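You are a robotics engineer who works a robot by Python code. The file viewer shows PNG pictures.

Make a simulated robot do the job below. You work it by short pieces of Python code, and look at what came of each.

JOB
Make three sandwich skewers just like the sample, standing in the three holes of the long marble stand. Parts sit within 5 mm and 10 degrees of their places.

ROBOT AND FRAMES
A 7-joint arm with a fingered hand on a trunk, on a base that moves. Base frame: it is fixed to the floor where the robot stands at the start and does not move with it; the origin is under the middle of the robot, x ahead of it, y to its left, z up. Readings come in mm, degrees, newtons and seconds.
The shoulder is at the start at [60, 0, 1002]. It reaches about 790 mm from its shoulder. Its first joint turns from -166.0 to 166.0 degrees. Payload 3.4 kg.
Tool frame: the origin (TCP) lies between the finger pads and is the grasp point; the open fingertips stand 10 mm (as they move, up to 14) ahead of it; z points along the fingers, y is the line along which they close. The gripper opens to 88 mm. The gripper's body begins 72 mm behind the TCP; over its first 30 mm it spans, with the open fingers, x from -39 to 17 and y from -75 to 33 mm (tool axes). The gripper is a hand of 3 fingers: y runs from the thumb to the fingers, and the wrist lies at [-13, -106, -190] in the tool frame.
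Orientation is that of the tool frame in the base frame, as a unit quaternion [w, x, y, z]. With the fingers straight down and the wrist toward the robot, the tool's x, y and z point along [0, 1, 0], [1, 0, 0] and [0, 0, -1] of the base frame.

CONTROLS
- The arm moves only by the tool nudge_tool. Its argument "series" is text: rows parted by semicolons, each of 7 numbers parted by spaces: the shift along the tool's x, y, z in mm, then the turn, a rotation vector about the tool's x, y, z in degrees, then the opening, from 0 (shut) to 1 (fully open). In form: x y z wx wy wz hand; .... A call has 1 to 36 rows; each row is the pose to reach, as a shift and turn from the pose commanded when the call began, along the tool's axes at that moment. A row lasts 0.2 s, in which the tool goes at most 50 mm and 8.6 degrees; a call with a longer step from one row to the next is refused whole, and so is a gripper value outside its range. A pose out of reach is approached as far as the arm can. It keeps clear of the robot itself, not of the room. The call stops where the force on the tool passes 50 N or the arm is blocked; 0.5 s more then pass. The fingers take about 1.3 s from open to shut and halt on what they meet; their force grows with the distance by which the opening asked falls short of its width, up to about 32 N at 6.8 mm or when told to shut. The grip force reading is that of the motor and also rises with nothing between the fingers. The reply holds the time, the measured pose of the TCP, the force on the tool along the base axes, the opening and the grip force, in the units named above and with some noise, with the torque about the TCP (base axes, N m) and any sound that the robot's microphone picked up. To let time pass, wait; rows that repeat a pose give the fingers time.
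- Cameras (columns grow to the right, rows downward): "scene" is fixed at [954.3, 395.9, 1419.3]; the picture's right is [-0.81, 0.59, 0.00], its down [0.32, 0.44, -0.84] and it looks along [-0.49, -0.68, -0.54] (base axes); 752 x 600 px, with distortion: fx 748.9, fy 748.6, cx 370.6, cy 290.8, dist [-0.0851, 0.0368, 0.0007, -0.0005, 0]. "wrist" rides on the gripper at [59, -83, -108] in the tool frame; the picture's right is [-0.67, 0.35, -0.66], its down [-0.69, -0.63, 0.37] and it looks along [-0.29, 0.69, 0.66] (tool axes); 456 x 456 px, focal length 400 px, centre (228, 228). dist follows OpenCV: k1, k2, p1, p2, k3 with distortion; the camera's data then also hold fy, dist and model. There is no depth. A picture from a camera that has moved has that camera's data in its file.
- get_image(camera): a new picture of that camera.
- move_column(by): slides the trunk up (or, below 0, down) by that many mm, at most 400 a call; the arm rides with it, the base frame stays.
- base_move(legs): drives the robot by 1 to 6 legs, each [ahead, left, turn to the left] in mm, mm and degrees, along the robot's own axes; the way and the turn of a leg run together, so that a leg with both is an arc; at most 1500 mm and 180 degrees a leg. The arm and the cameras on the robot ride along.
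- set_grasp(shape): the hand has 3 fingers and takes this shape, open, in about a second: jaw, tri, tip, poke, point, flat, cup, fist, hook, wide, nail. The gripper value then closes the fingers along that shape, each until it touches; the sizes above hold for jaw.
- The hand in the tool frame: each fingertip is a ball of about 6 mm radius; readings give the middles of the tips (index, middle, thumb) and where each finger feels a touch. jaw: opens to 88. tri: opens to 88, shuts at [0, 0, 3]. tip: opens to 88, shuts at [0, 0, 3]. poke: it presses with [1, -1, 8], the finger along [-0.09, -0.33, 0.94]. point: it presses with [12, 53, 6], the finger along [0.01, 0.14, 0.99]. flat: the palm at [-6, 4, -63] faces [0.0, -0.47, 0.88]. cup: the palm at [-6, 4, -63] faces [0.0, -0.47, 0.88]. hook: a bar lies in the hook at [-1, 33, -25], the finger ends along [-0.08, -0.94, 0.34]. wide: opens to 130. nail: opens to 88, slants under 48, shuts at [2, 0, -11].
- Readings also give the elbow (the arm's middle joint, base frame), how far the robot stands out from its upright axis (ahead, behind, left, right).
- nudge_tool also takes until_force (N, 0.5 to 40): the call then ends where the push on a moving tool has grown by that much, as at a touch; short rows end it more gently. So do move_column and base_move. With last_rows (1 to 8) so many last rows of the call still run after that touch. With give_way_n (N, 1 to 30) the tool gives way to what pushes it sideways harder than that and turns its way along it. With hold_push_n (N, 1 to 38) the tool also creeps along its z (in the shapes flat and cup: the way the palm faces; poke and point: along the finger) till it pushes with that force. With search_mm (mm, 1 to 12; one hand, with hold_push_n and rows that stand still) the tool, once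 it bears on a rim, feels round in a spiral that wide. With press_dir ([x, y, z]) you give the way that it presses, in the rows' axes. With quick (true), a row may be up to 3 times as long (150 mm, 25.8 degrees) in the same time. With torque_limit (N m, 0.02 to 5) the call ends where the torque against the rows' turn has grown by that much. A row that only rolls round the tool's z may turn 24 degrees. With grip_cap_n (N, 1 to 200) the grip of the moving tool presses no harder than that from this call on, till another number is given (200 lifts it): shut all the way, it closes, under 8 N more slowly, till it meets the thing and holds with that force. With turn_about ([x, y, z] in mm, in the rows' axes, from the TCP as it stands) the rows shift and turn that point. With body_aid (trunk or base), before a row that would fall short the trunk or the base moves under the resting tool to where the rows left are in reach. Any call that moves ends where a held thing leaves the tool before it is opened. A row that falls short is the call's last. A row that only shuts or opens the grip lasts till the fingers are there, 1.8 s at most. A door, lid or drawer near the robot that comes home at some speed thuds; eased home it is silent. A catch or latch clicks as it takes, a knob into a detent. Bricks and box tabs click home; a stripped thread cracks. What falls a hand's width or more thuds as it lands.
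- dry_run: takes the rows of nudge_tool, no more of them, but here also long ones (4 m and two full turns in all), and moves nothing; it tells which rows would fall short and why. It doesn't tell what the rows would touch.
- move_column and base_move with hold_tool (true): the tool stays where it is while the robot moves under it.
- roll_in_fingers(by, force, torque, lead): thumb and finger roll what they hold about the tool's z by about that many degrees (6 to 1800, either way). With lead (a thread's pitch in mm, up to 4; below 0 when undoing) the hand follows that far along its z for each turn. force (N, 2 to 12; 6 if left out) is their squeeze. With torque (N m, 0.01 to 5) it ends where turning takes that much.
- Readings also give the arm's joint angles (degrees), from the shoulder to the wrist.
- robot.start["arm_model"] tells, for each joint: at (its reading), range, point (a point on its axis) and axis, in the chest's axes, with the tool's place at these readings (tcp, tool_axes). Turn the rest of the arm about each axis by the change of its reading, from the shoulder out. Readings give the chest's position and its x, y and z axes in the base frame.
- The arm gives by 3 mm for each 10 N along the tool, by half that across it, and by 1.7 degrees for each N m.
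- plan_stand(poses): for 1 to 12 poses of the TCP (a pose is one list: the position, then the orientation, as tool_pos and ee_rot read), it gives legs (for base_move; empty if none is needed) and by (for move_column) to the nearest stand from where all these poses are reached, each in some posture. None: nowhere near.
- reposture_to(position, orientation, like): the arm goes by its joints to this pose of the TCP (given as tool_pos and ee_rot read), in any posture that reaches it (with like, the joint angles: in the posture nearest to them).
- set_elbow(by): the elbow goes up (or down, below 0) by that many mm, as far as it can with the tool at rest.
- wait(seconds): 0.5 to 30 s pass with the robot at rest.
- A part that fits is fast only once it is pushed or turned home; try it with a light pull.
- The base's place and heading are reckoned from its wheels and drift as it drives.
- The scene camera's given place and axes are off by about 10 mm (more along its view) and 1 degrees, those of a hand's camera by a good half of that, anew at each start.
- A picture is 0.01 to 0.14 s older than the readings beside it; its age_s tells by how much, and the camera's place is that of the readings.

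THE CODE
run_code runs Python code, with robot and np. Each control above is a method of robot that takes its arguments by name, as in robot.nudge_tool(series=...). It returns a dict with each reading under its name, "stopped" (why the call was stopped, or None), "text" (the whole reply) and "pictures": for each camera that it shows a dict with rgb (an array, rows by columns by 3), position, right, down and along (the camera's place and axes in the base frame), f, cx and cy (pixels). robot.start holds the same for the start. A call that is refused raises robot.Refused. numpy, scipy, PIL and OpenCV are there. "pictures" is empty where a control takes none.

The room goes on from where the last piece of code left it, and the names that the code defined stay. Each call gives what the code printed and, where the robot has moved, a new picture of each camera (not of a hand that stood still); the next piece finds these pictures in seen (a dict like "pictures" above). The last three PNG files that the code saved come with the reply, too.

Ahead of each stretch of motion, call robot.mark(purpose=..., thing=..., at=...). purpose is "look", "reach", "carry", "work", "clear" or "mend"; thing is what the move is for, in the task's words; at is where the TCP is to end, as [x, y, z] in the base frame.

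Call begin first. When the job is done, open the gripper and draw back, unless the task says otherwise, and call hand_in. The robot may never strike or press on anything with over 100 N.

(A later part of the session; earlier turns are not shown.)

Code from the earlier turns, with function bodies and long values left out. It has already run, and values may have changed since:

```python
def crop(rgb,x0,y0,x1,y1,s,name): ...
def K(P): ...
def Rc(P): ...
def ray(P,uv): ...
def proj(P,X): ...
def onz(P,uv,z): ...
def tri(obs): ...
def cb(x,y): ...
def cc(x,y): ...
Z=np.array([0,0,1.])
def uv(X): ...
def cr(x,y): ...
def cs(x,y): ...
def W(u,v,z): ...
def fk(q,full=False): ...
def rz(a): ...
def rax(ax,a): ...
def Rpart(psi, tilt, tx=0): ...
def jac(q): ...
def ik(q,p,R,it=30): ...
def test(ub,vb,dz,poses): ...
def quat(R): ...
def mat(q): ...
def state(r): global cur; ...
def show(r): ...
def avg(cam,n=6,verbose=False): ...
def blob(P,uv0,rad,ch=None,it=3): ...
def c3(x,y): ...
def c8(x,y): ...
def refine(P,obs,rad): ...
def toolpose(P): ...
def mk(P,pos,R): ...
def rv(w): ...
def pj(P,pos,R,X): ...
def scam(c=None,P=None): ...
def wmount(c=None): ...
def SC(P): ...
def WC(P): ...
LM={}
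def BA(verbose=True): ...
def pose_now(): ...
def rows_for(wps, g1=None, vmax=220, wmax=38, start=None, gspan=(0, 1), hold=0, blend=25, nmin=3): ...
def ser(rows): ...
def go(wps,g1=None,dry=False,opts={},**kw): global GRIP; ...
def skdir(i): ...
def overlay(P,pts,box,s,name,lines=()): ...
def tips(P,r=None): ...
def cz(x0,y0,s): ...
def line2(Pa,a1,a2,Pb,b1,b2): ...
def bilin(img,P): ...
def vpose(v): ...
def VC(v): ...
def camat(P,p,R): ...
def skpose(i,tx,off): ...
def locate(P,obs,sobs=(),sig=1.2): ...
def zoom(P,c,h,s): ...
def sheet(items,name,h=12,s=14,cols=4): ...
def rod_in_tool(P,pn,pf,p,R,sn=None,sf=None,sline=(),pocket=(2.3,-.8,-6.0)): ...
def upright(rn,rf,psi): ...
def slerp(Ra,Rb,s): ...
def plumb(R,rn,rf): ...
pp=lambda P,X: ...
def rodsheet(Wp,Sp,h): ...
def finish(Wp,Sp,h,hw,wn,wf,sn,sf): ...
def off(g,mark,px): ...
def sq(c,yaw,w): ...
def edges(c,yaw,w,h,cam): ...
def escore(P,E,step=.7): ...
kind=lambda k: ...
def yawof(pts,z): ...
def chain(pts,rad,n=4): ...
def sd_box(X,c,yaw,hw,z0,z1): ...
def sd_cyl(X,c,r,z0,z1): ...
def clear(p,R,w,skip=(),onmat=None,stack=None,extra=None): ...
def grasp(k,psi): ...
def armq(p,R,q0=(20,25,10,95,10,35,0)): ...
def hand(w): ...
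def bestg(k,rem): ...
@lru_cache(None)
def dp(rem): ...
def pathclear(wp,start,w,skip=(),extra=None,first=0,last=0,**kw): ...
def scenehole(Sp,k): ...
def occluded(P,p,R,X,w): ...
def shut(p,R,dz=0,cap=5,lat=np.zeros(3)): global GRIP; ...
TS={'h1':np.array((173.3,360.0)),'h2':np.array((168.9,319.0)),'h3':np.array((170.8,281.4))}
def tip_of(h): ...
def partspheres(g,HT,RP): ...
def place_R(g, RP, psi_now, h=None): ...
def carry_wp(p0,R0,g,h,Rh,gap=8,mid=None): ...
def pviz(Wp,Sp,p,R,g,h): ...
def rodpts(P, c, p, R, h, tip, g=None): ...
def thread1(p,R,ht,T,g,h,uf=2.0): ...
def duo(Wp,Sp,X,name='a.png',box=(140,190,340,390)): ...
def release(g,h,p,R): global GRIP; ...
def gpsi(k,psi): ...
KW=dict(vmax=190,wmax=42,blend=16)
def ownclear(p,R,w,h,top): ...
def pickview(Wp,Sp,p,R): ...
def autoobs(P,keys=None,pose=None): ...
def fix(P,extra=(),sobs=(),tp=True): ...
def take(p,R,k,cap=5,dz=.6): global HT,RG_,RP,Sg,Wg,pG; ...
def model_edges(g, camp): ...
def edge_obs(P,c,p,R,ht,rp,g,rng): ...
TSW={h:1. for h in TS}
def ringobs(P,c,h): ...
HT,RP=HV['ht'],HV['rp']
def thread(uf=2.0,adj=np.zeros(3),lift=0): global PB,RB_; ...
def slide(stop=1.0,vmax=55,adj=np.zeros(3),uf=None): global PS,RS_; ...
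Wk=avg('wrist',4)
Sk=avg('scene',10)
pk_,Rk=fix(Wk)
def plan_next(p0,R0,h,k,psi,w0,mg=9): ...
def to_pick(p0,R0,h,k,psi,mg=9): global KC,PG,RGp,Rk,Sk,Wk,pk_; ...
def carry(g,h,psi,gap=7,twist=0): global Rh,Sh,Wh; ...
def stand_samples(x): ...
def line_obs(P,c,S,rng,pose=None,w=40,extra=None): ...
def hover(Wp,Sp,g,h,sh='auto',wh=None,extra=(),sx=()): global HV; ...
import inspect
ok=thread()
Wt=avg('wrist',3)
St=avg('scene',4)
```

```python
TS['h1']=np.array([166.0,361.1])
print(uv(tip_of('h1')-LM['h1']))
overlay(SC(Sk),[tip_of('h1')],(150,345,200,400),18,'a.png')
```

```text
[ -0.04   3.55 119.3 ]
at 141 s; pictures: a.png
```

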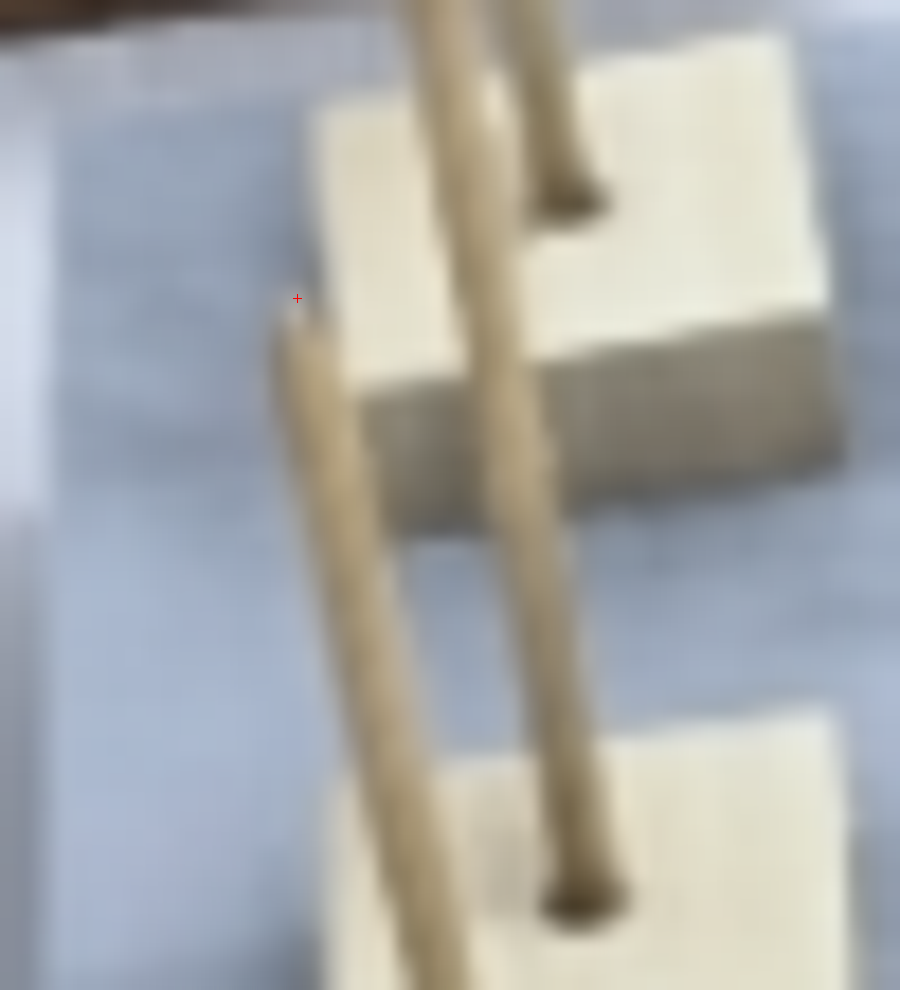

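```python
TS['h1']=np.array([165.7,361.1]); TSW['h1']=1.1
take(pk_,Rk,'cu2',dz=1.0)
```

```text
stopped None t 143.5 uvz [  3.9 607.9 842.8] F [-0.2, 0.3, 0.6] w 25.5 gf 3.3 q [-71.9, -1.8, -57.9, 129.4, -57.7, 44.5, 131.4]
[[4.4, 18.4, 2.7], [-10.2, 18.3, 3.3], [0.1, -19.1, 2.0]] [[2.8, 13.9, 2.2], [-8.8, 13.8, 3.6], [0.4, -14.8, 2.0]]
fix ['br3', 'br2'] [-0.59  0.88  0.83] maxres 1.3
off [ 1.21 -0.26  3.65] part moved [ 0.75 -1.22  0.  ] HT [-2.11  0.09  1.34]
at 144 s; pictures: scene, wrist, a.png
```

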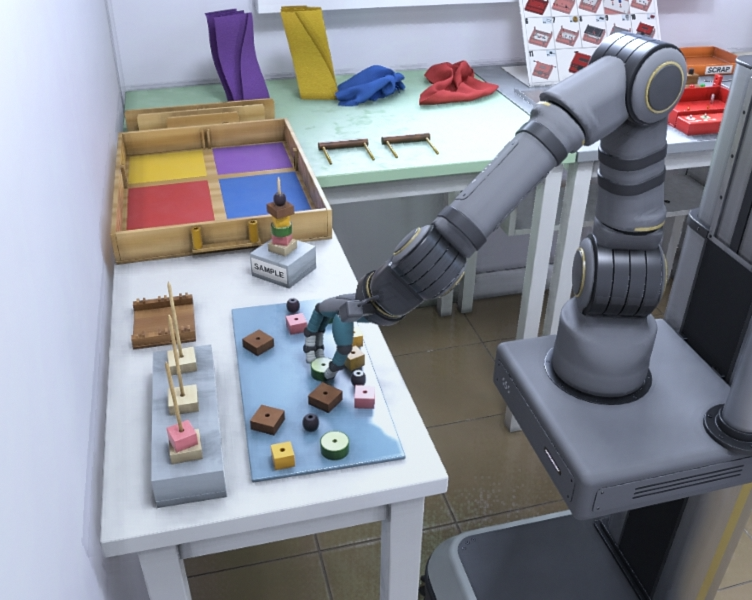

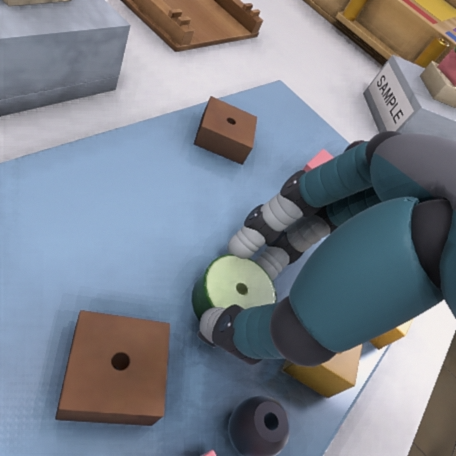

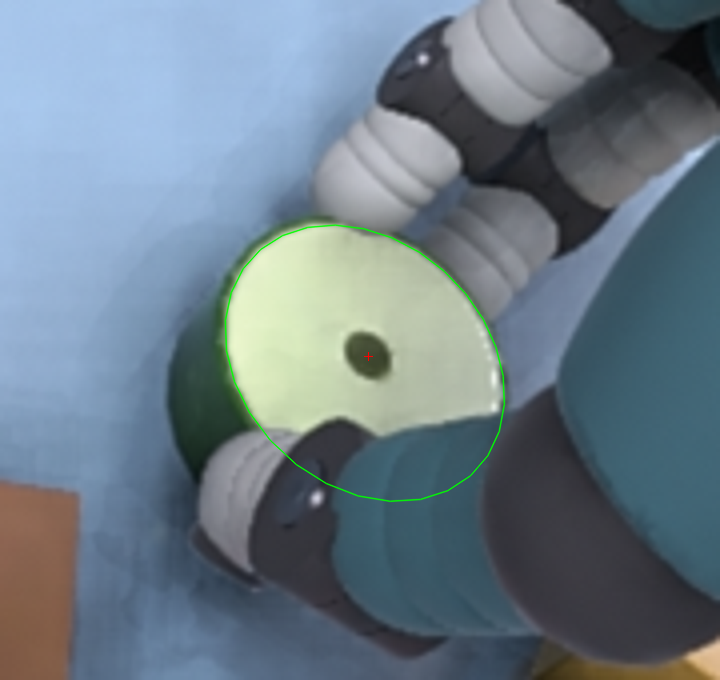

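```python
print(cur['grip_force'] if 'grip_force' in cur else {k:v for k,v in cur.items() if 'grip' in k}, cur.get('touch'))
carry('cu','h1',-20)
```

```text
{'gripper_force': 3.3} [[2.8, 13.9, 2.2], [-8.8, 13.8, 3.6], [0.4, -14.8, 2.0]]
[(10.6, 'br2'), (18.9, 'ch2'), (41.4, 'br2'), (69.7, 'br2'), (82.2, 'h3'), (62.5, 'h2'), (43.5, 'h2'), (31.4, 'h1'), (9.8, 'h1'), (7.6, 'h1'), (5.9, 'h1')]
stopped None t 146.4 uvz [ 139.9  782.6 1003.9] F [-0.1, 0.6, 0.0] w 24.1 gf 5.6 q [-155.3, -38.6, -114.4, 64.2, -55.4, 59.9, 62.6]
   err [-1.9  0.5  0.1] [-0.17 -0.06 -0.14] n 12
[[5.7, 16.7, 3.1], [-10.2, 18.3, 3.3], [-1.2, -20.4, 2.1]] [[3.0, 14.2, 3.5], [-7.8, 13.4, 2.7], [-1.0, -14.4, 2.6]] chest [144.2, -56.5, 921.7]
rods {'h1': (6, False), 'h2': (3, False), 'h3': (6, False)} lm 0 stand 9 edges 17 25 scene hole True n>2sig 1 dpose [-1.64  1.11 -0.45] dHT [-0.06 -0.79 -0.71] dR [0.21 1.6  0.67]
bottom hole - tip [-2.92  1.26  7.56] sd [0.42 0.34 0.44] lean [-0.4   3.82] dtip [-0.3  -0.01 -0.05] tilt [-1.46 -0.19] yaw 49.3
at 146 s; pictures: scene, wrist, a.png
```

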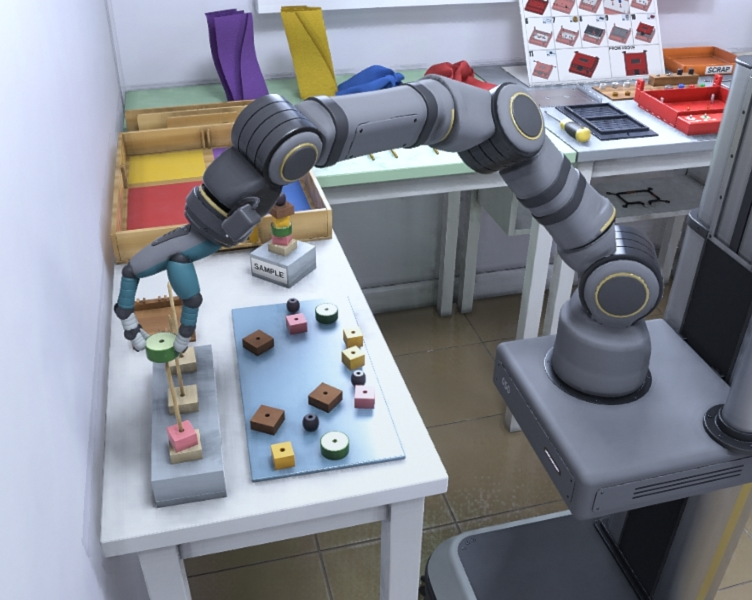

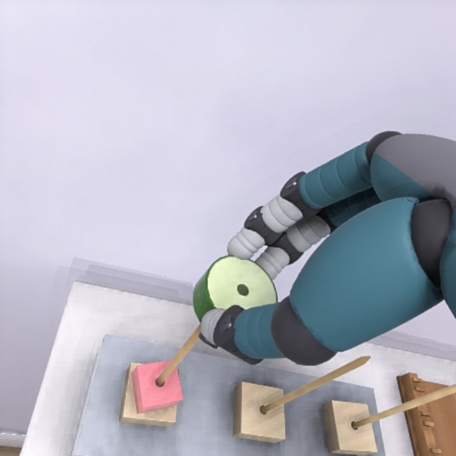

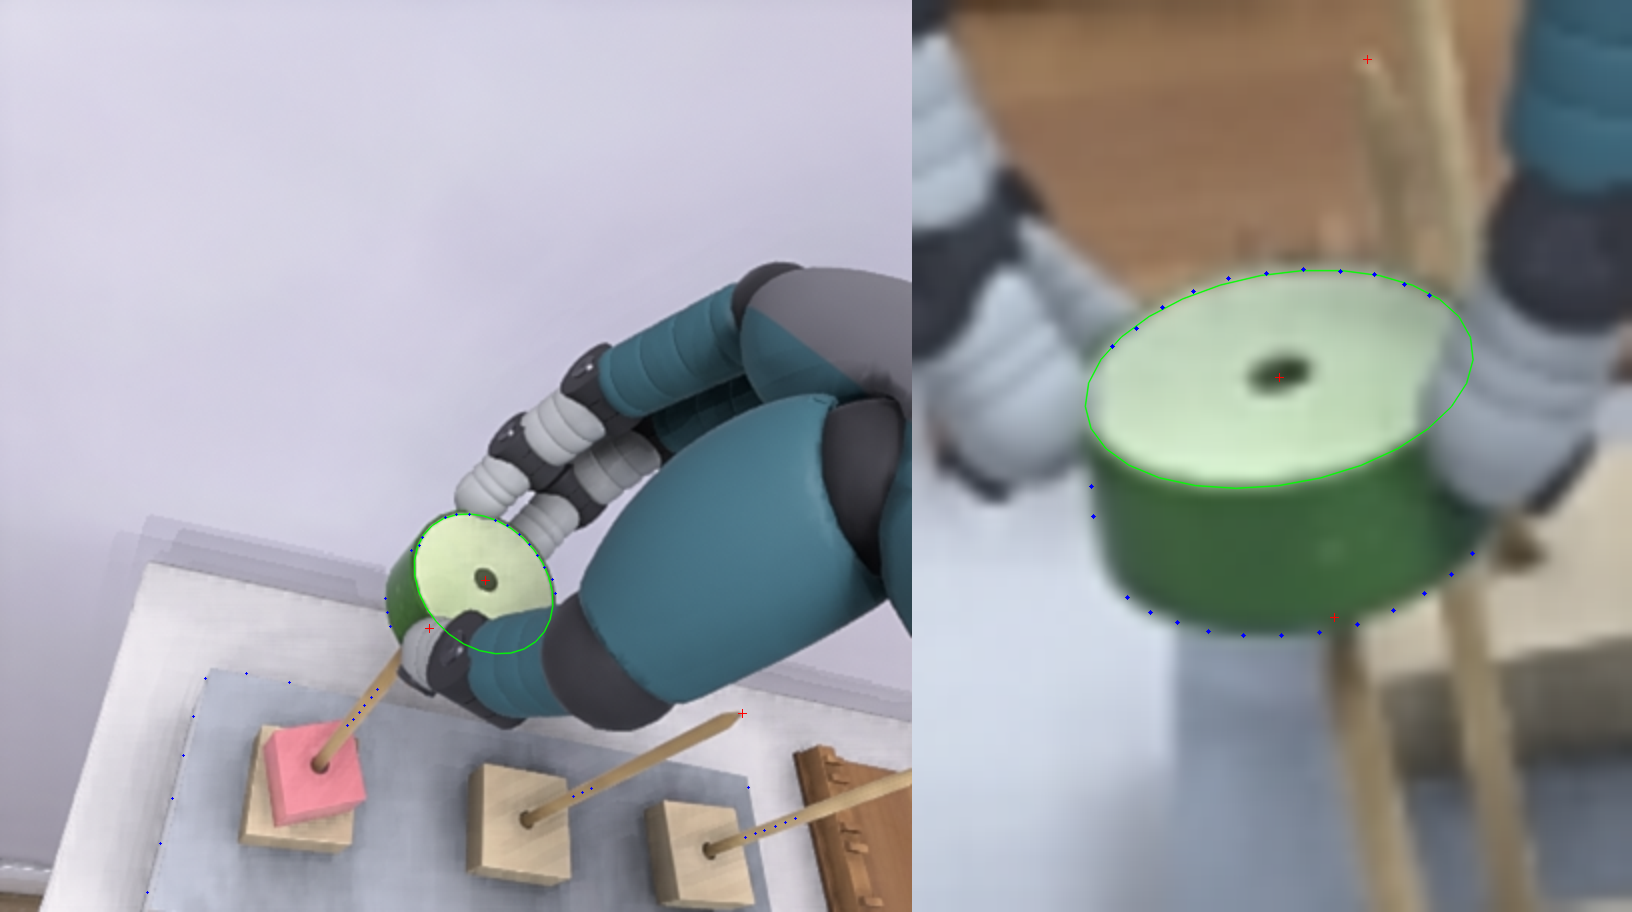

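```python
print(robot.dry_run(series=ser(rows_for([(HV['p']-30*Z,HV['R']),(HV['p']-100*Z,HV['R'])],start=(HV['p'],HV['R']),**KW)))['text'])
ok=thread(); print(ok)
Wt=avg('wrist',3);St=avg('scene',4);duo(Wt,St,PB)
```

```text
every row is in reach
fingertips at the last pose, as now bent (base frame): [[792.0, -178.0, 902.0], [783.0, -189.0, 897.0], [760.0, -157.0, 901.0]]
stopped None t 148.5 uvz [144.5 778.8 973.9] F [-0.2, 0.9, -0.9] w 24.1 gf 5.5 q [-153.1, -37.8, -115.0, 71.5, -56.7, 54.9, 67.0]
   err [ 4.  -1.8  0.5] [ 0.05 -0.19 -0.11] n 9
[[5.7, 16.7, 3.1], [-10.2, 18.3, 3.3], [-1.2, -20.4, 2.1]] [[3.9, 13.5, 3.4], [-8.6, 14.0, 3.2], [-0.5, -14.8, 2.3]]
True
at 149 s; pictures: scene, wrist, a.png
```

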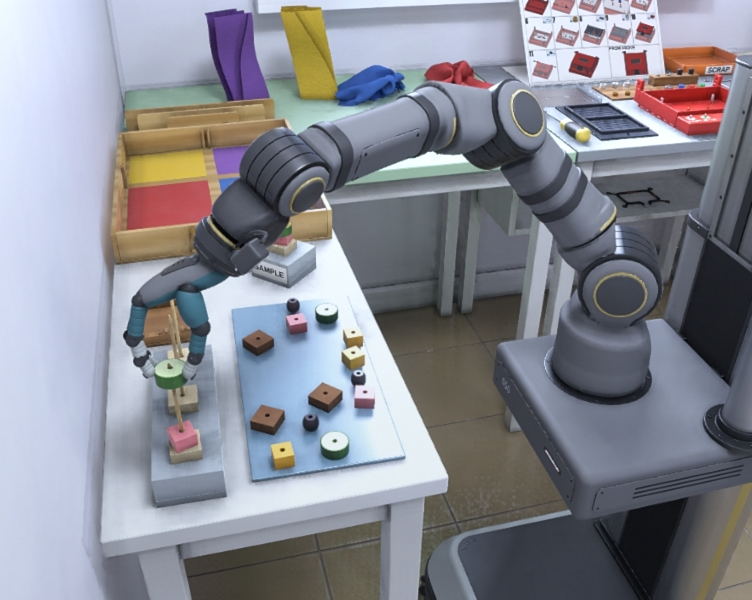

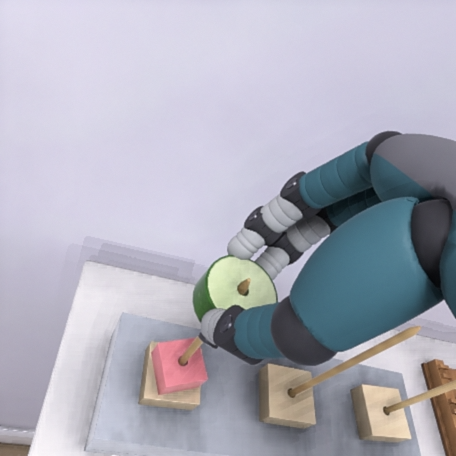

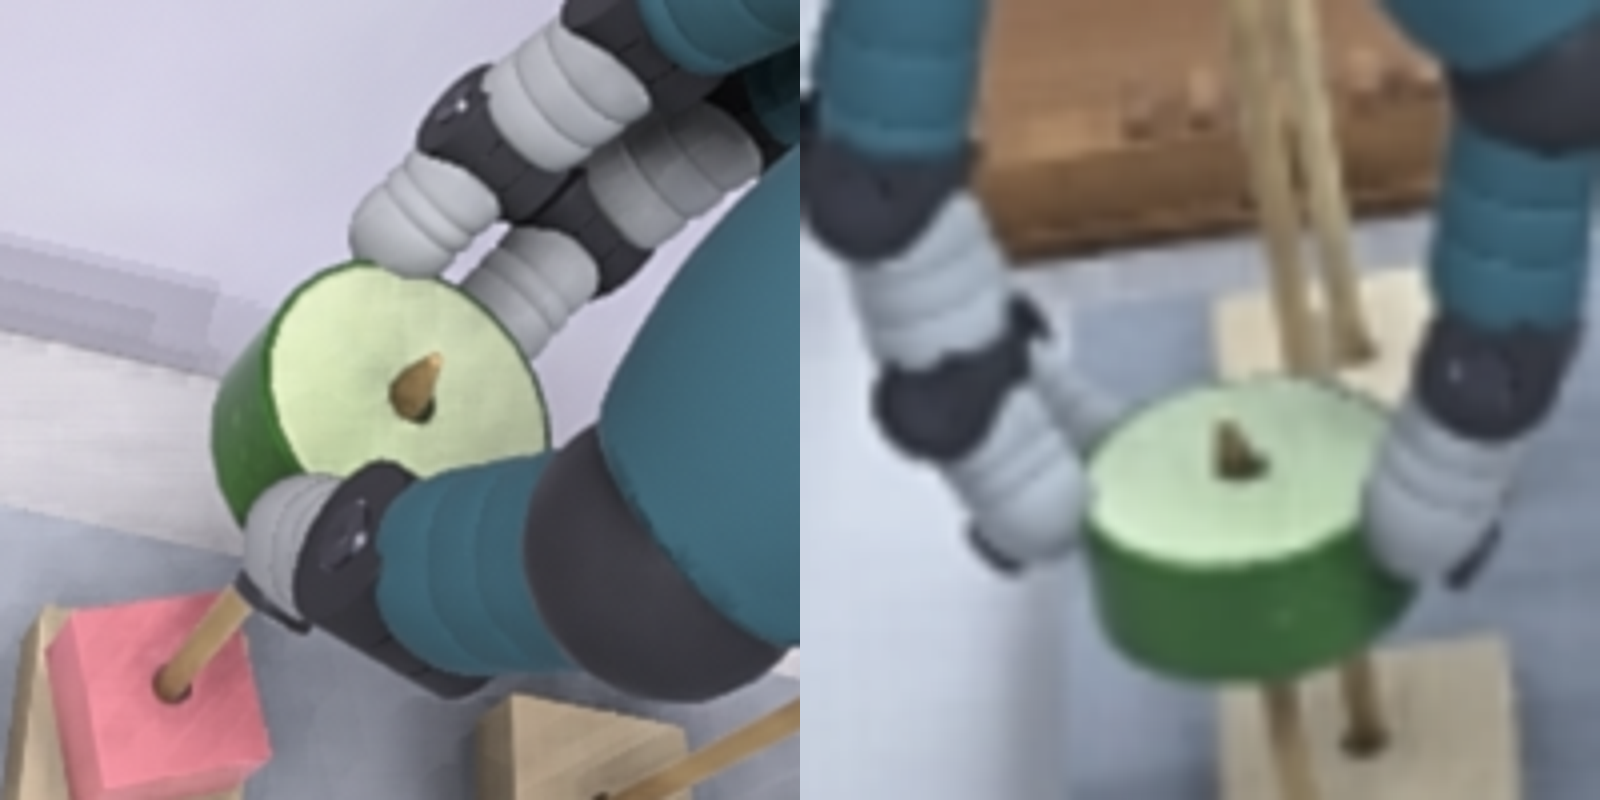

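```python
def refit(Wp,Sp):
    global HT,RP,PB,RB_
    g,h=HV['g'],HV['h']; HT,RP=HV['ht'],HV['rp']; a,B=wmount(); w0=TSW[h]; TSW[h]=12
    try: hover(Wp,Sp,g,h,sh=None,wh=pj(Wp,a,B,HT)[0])
    finally: TSW[h]=w0
    print('refit - aim',uv(HV['p']+HV['R']@HV['ht']-PB-RB_@HT))
    PB=HV['p']+HV['R']@HV['ht']-RB_@HT; HV['ht'],HV['rp']=HT,RP
PB0=PB.copy(); refit(Wt,St)
```

```text
rods {'h1': (0, False), 'h2': (0, False), 'h3': (4, False)} lm 0 stand 6 edges 17 25 scene hole False n>2sig 1 dpose [-2.65  0.25 -0.87] dHT [ 0.07 -0.09  0.05] dR [-0.45  0.27  0.75]
bottom hole - tip [  0.87  -2.59 -22.06] sd [7.67 2.84 0.53] lean [-0.1   3.83] dtip [0. 0. 0.] tilt [-1.68 -0.59] yaw 48.4
refit - aim [ 1.04 -1.95 -1.02]
at 149 s; pictures: a.png
```

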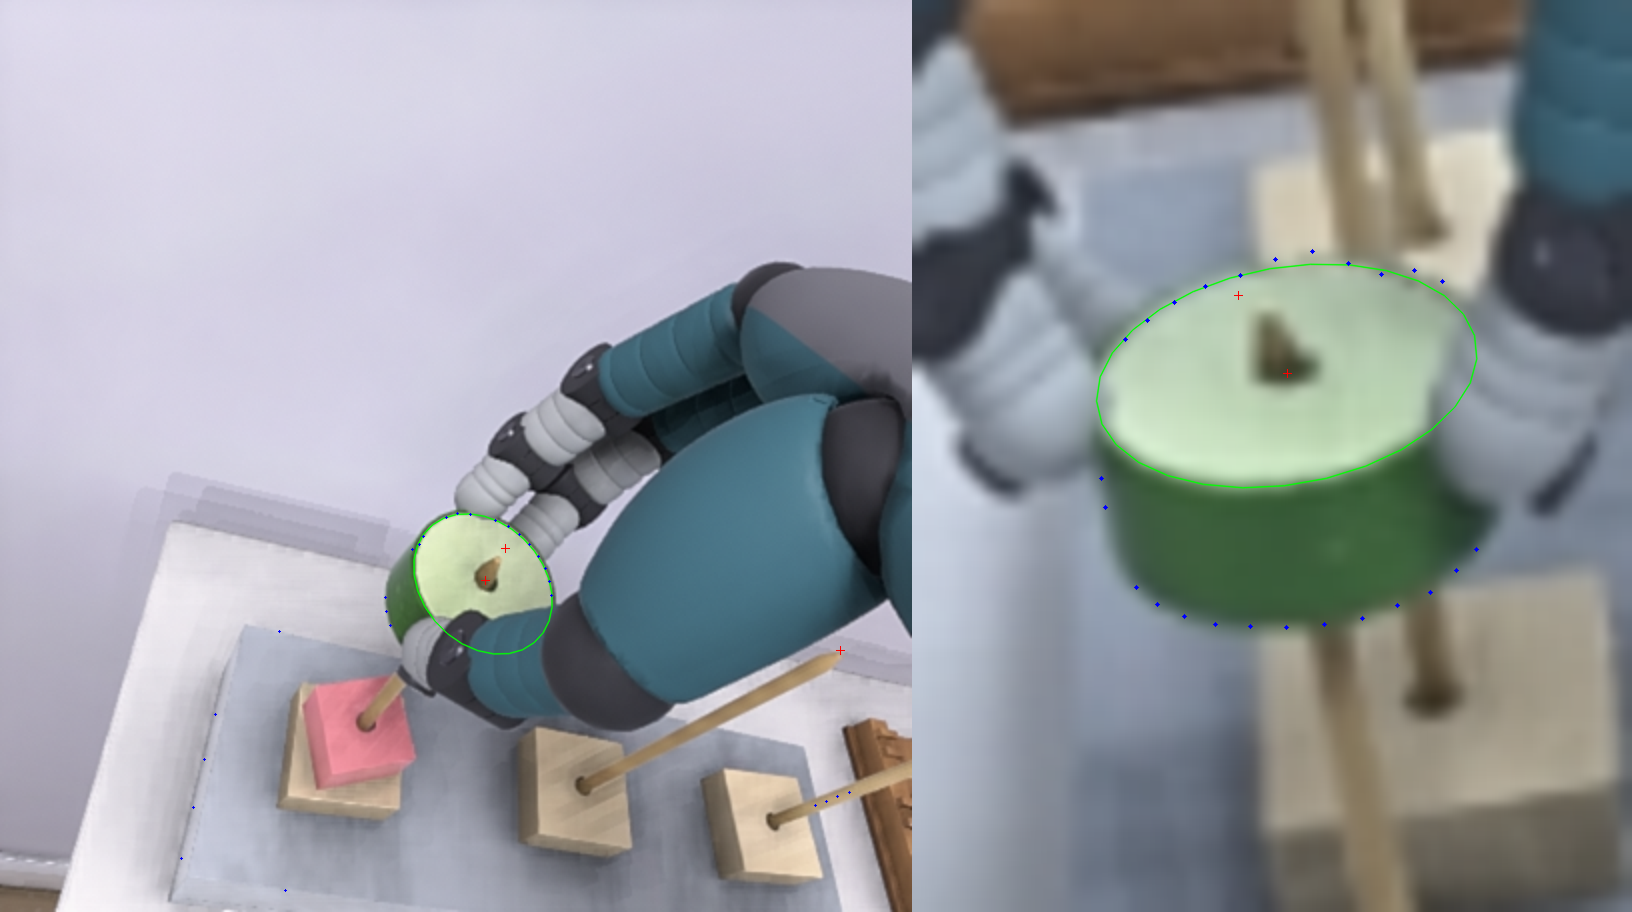

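```python
slide()
Wt=avg('wrist',3);St=avg('scene',4);duo(Wt,St,PS)
```

```text
clear (np.float64(20.4), 'h2') own 9.4 low 1.6
stopped None t 150.7 uvz [144.6 777.  908. ] F [1.3, -0.7, 0.3] w 25.0 gf 4.7 q [-150.8, -40.5, -116.4, 81.9, -64.8, 46.5, 76.1]
   err [ 3.9 -0.3  0.9] [ 0.13 -0.21 -0.01] n 9
[[5.7, 16.7, 3.1], [-10.2, 18.3, 3.3], [-0.3, -18.4, 1.7]] [[3.2, 14.7, 3.4], [-9.2, 13.5, 3.0], [-0.6, -15.2, 2.5]]
at 151 s; pictures: scene, wrist, a.png
```

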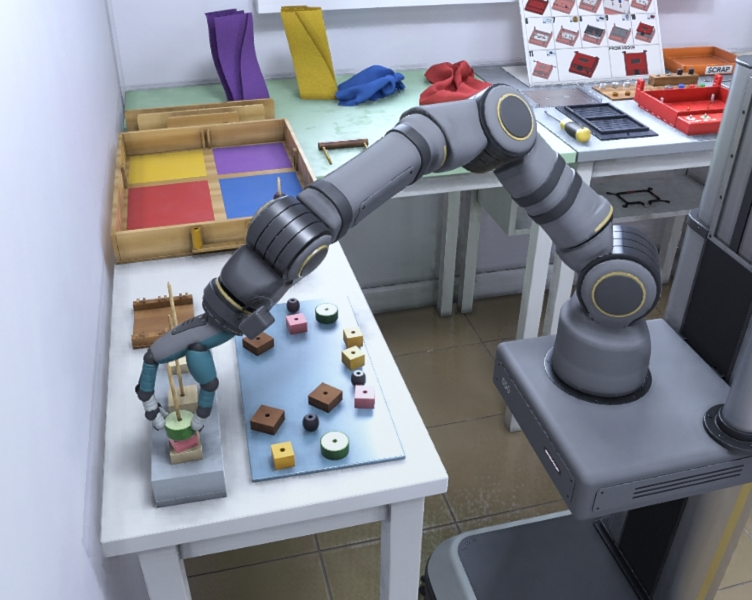

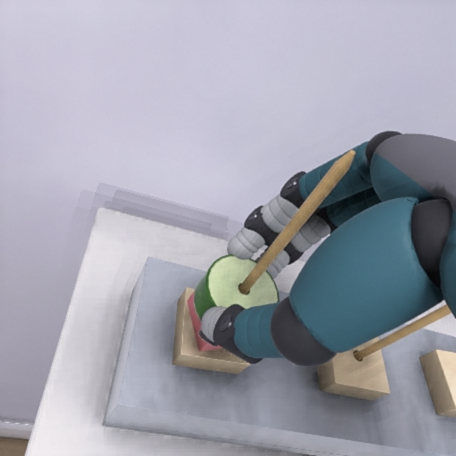

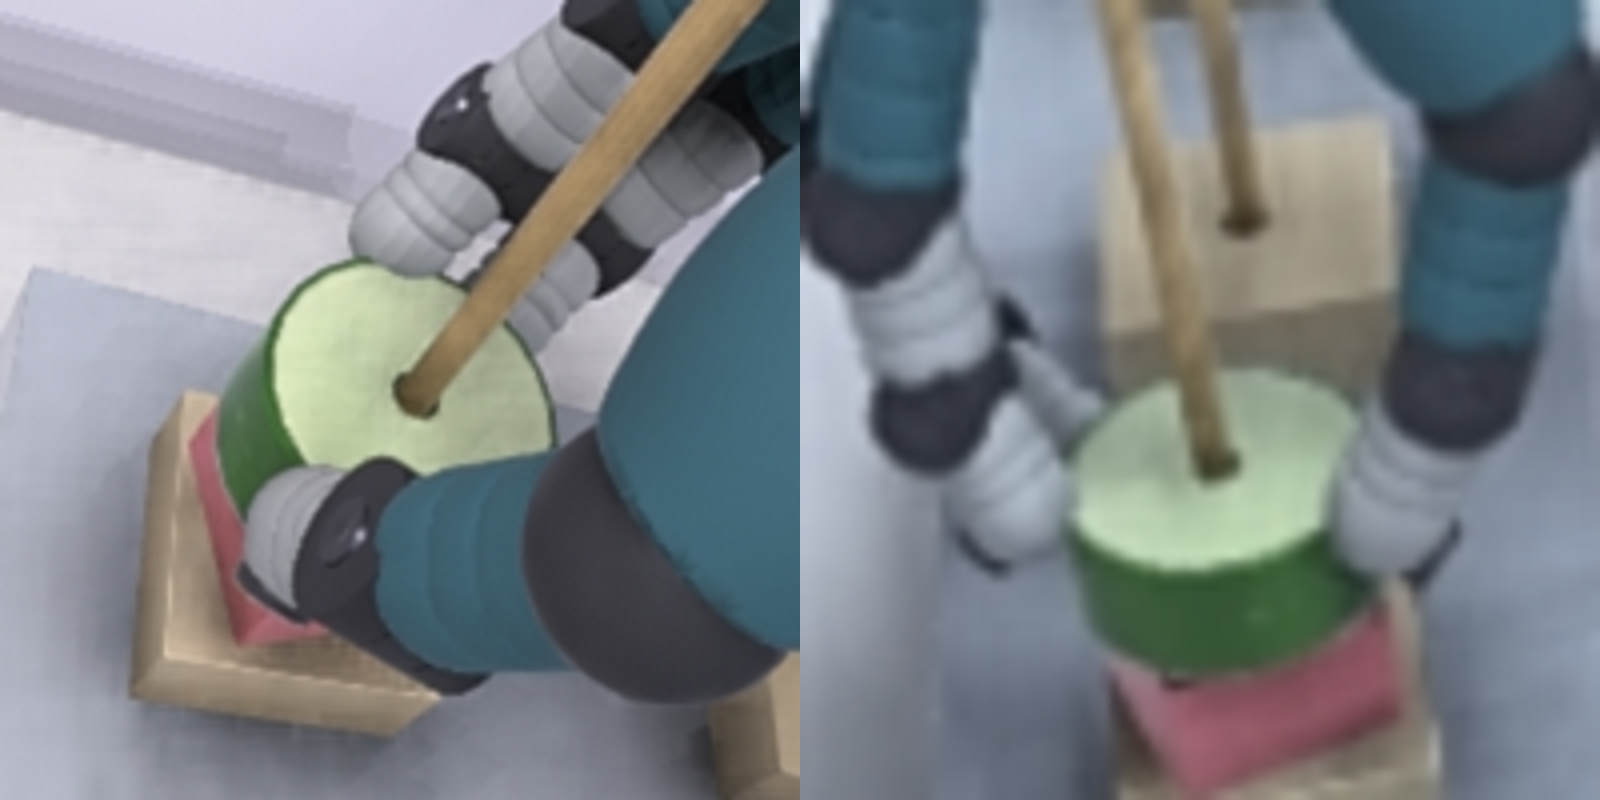

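```python
release('cu','h1',PS,RS_)
to_pick(PS,RS_,'h1','ch1',3)
```

```text
stopped None t 152.1 uvz [144.9 776.9 908. ] F [0.5, -0.4, 0.7] w 36.8 gf 0.0 q [-150.9, -40.5, -116.4, 81.9, -64.8, 46.5, 76.1]
[[4.9, 24.5, 4.6], [-9.9, 25.4, 4.7], [0.4, -26.1, 1.4]] None
plan ((np.float64(0.018745296584182114), 'h1'), (55, 24, 0, -35, 0.6), 8) grasp clearance 10.6
stopped None t 154.2 uvz [146.1 674.4 862.7] F [0.1, -1.3, 0.7] w 31.3 gf 0.0 q [-125.6, -33.6, -100.2, 110.5, -58.3, 30.7, 57.2]
   err [ 2.4 -2.1  1.2] [ 0.16 -0.39 -0.19] n 9
elbow [ -97.  331. 1135.] chest [143.9, -56.5, 921.7]
fix [] [0. 0. 0.] maxres 0.0
off [ 2.34 -2.46 22.13]
at 154 s; pictures: scene, wrist, a.png
```

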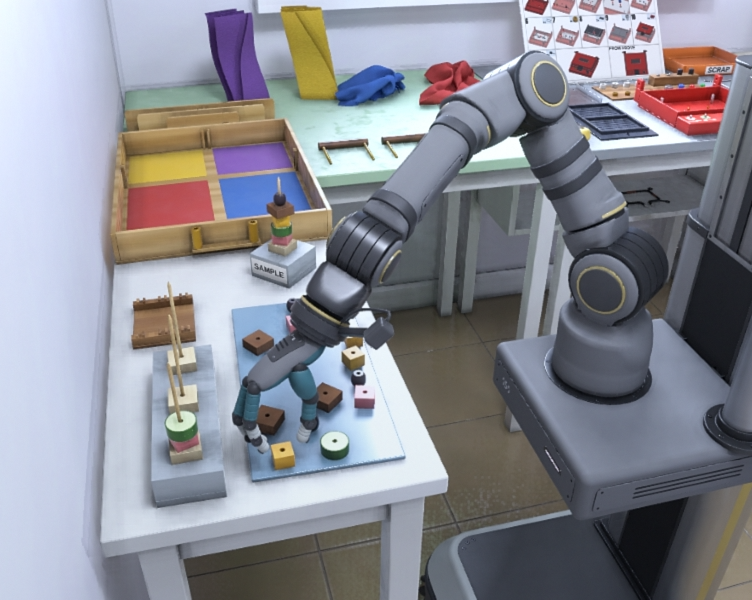

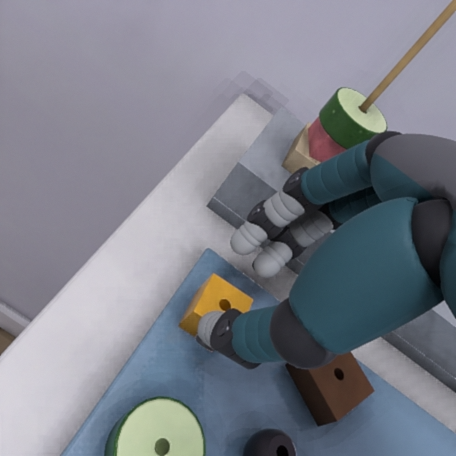

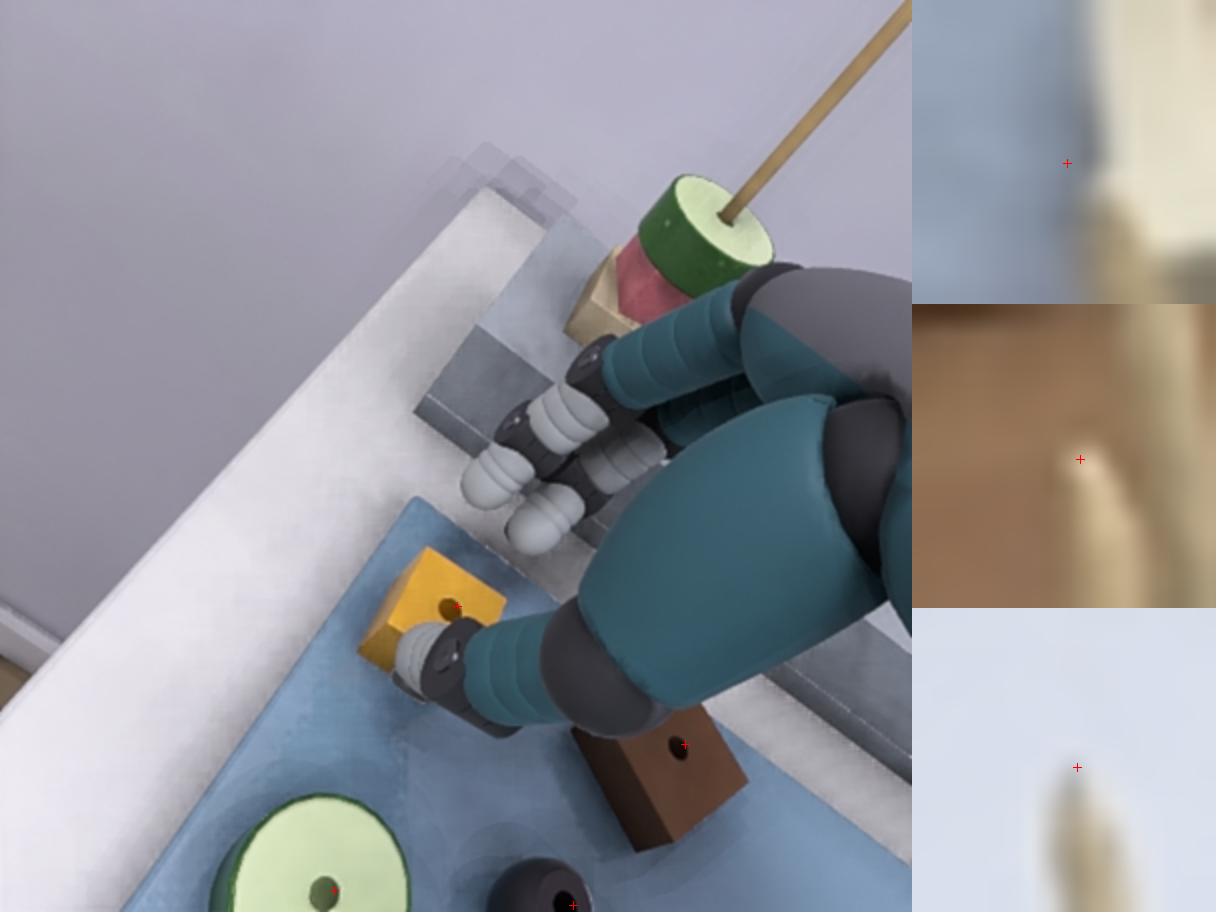

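```python
TS['h1']=np.array([167.5,362.0]); print(uv(tip_of('h1')-LM['h1']))
def man(Wp,d,rad=7):
    ex=[]
    for k,q in d.items():
        q=(np.array(q,float)+.5)/2-.5; b=blob(Wp,q,rad,it=4)
        if np.linalg.norm(b-q)>1.2: b=q
        ex.append((LM[k],b,.5)); print(k,q,b)
    return ex
ex=man(Wk,{'ch1':(449,609),'br1':(678,747),'cu1':(324,893)})
pk_,Rk=fix(Wk,extra=ex); print(uv(pk_-PG)); pickview(Wk,Sk,pk_,Rk)
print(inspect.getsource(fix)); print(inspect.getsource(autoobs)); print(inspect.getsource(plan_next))
```

```text
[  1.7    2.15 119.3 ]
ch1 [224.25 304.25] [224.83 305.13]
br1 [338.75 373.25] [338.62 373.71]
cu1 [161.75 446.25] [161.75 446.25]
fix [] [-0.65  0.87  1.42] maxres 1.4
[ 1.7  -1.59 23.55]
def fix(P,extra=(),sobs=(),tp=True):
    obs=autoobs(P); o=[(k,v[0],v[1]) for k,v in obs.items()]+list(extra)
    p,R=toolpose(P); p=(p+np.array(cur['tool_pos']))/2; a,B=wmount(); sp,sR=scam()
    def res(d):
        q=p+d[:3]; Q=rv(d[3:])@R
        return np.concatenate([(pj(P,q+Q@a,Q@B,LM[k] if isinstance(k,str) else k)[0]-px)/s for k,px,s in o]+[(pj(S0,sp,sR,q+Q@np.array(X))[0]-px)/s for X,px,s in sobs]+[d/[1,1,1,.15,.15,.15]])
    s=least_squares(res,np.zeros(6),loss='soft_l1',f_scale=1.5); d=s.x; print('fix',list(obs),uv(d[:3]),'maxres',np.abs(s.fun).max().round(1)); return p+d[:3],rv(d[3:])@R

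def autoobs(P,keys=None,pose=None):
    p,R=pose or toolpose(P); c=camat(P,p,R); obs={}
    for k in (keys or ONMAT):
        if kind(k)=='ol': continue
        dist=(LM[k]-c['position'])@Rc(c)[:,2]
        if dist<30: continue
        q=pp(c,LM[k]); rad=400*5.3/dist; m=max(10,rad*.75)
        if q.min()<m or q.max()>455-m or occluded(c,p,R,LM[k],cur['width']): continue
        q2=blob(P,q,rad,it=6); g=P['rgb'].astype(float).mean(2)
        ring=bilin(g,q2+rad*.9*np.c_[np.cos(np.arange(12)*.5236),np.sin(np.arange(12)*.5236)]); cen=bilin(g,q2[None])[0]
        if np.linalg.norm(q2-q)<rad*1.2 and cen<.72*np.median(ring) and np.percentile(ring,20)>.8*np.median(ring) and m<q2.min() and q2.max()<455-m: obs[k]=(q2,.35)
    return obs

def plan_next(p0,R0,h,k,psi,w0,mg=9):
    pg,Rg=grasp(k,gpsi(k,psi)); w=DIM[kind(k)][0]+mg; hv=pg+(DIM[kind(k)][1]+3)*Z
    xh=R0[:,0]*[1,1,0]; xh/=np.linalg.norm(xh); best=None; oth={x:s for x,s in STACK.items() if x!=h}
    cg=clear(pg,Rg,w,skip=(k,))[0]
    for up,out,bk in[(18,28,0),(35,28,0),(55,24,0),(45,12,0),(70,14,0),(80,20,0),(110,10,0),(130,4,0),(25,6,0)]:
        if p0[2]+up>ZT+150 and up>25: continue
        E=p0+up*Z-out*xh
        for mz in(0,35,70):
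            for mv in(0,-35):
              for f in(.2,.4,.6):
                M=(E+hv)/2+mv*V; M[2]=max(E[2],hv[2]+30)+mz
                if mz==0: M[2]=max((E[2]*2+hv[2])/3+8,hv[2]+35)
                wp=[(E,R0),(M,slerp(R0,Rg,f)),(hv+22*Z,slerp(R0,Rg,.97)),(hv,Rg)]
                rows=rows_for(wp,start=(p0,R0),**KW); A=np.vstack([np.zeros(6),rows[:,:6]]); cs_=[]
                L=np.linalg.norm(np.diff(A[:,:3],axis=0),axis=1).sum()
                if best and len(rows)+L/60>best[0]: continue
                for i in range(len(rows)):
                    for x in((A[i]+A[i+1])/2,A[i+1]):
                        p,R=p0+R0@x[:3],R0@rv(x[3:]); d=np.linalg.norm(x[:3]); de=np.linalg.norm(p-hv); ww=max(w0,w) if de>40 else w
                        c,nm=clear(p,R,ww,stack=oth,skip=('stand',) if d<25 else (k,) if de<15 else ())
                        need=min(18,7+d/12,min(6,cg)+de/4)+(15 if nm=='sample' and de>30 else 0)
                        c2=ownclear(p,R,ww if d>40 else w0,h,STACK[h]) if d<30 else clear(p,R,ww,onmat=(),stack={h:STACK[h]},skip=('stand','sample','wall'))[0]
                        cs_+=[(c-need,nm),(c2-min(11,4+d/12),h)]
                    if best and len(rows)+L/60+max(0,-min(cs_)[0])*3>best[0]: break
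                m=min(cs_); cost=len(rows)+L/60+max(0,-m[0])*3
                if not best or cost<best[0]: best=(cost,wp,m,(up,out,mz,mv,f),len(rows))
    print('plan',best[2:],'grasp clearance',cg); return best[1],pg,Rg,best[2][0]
at 154 s; pictures: a.png
```

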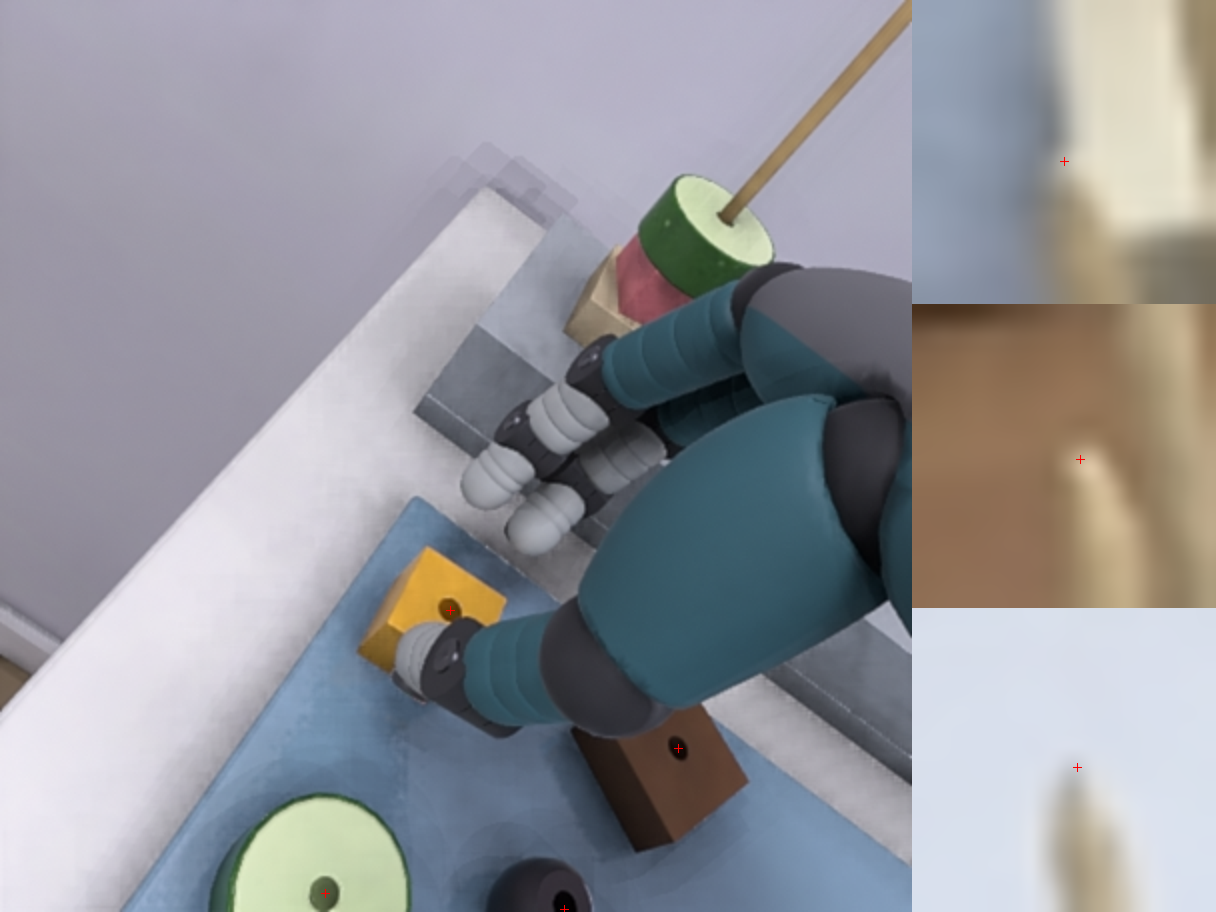

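```python
take(pk_,Rk,'ch1',dz=.6)
```

```text
stopped None t 156.9 uvz [143.8 678.  839.8] F [0.3, 0.3, -0.9] w 19.7 gf 5.3 q [-129.1, -34.9, -105.2, 111.0, -61.2, 28.4, 58.7]
[[5.0, 13.3, 3.0], [-8.5, 14.3, 3.2], [0.7, -16.5, 2.1]] [[5.4, 9.8, 2.9], [-9.1, 9.9, 3.7], [0.3, -11.6, 2.8]]
fix ['cu1'] [-0.87  0.86  0.41] maxres 1.1
off [-0.92  1.51 -0.38] part moved [-0.74  0.25  0.  ] HT [ 0.74 -1.27 -4.57]
at 157 s; pictures: scene, wrist, a.png
```

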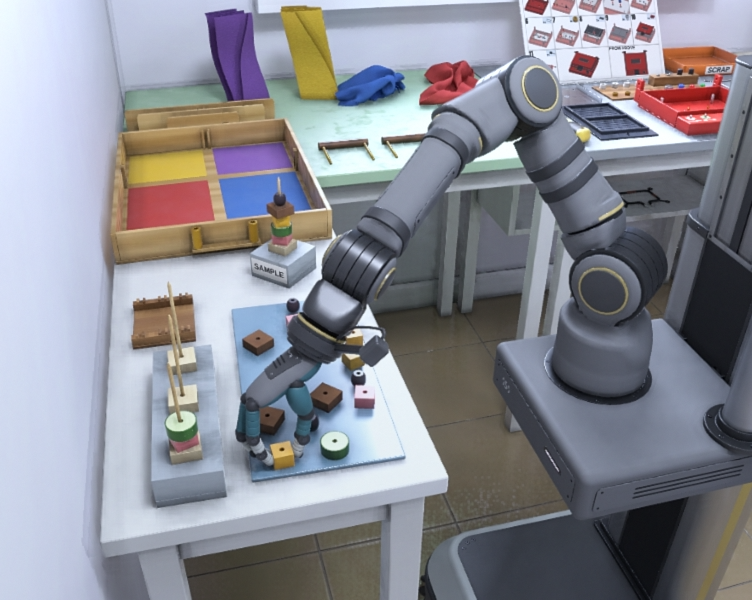

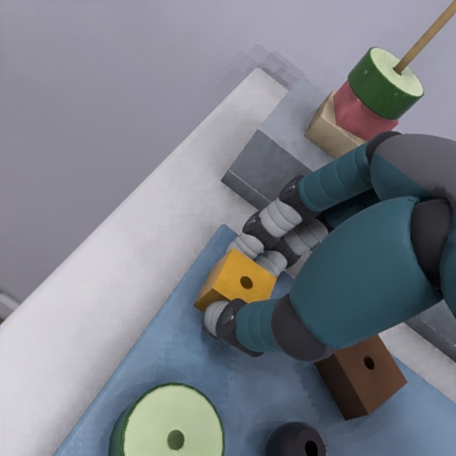

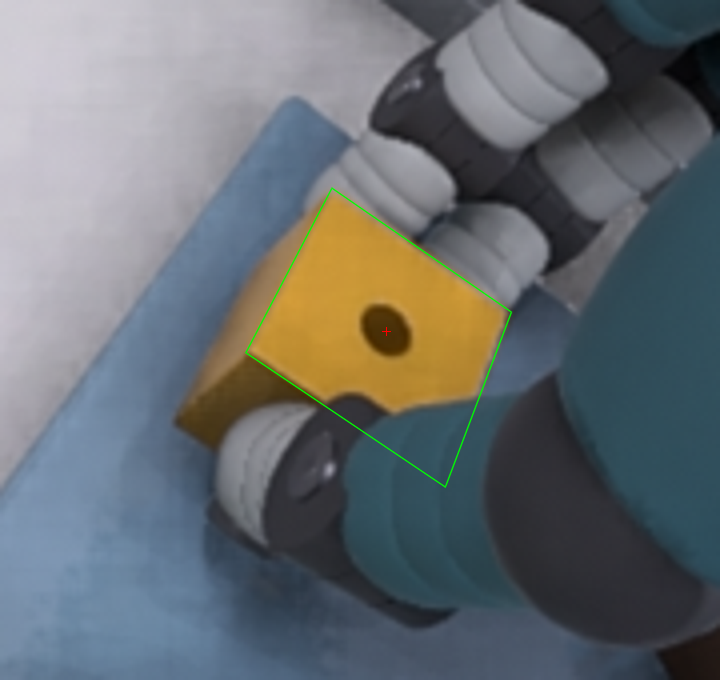

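```python
carry('ch','h1',-39,twist=15)
```

```text
[(15.8, 'stand'), (24.4, 'stand'), (27.9, 'h1'), (34.9, 'h1'), (32.4, 'h1'), (28.1, 'h1'), (13.3, 'h1'), (6.7, 'h1'), (5.3, 'h1')]
stopped None t 159.1 uvz [143.3 779.6 999.5] F [0.4, 0.0, -0.2] w 18.1 gf 5.5 q [-160.9, -39.9, -116.1, 60.9, -60.8, 66.7, 66.1]
   err [ 1.7 -1.3 -0.9] [-0.09 -0.07 -0.14] n 10
[[6.5, 14.0, 2.9], [-9.0, 13.2, 3.6], [1.4, -16.8, 2.6]] [[5.6, 9.3, 2.4], [-8.9, 9.8, 3.2], [1.0, -11.9, 2.1]] chest [144.2, -56.4, 921.7]
rods {'h1': (5, False), 'h2': (0, False), 'h3': (5, False)} lm 0 stand 8 edges 32 39 scene hole True n>2sig 1 dpose [-0.8 -0.1  0.2] dHT [0.09 0.66 0.73] dR [1.06 1.66 1.96]
bottom hole - tip [ 1.03 -0.73  5.43] sd [0.43 0.32 0.44] lean [1.91 2.17] dtip [0.22 0.01 0.04] tilt [-2.08  0.63] yaw 64.6
at 159 s; pictures: scene, wrist, a.png
```

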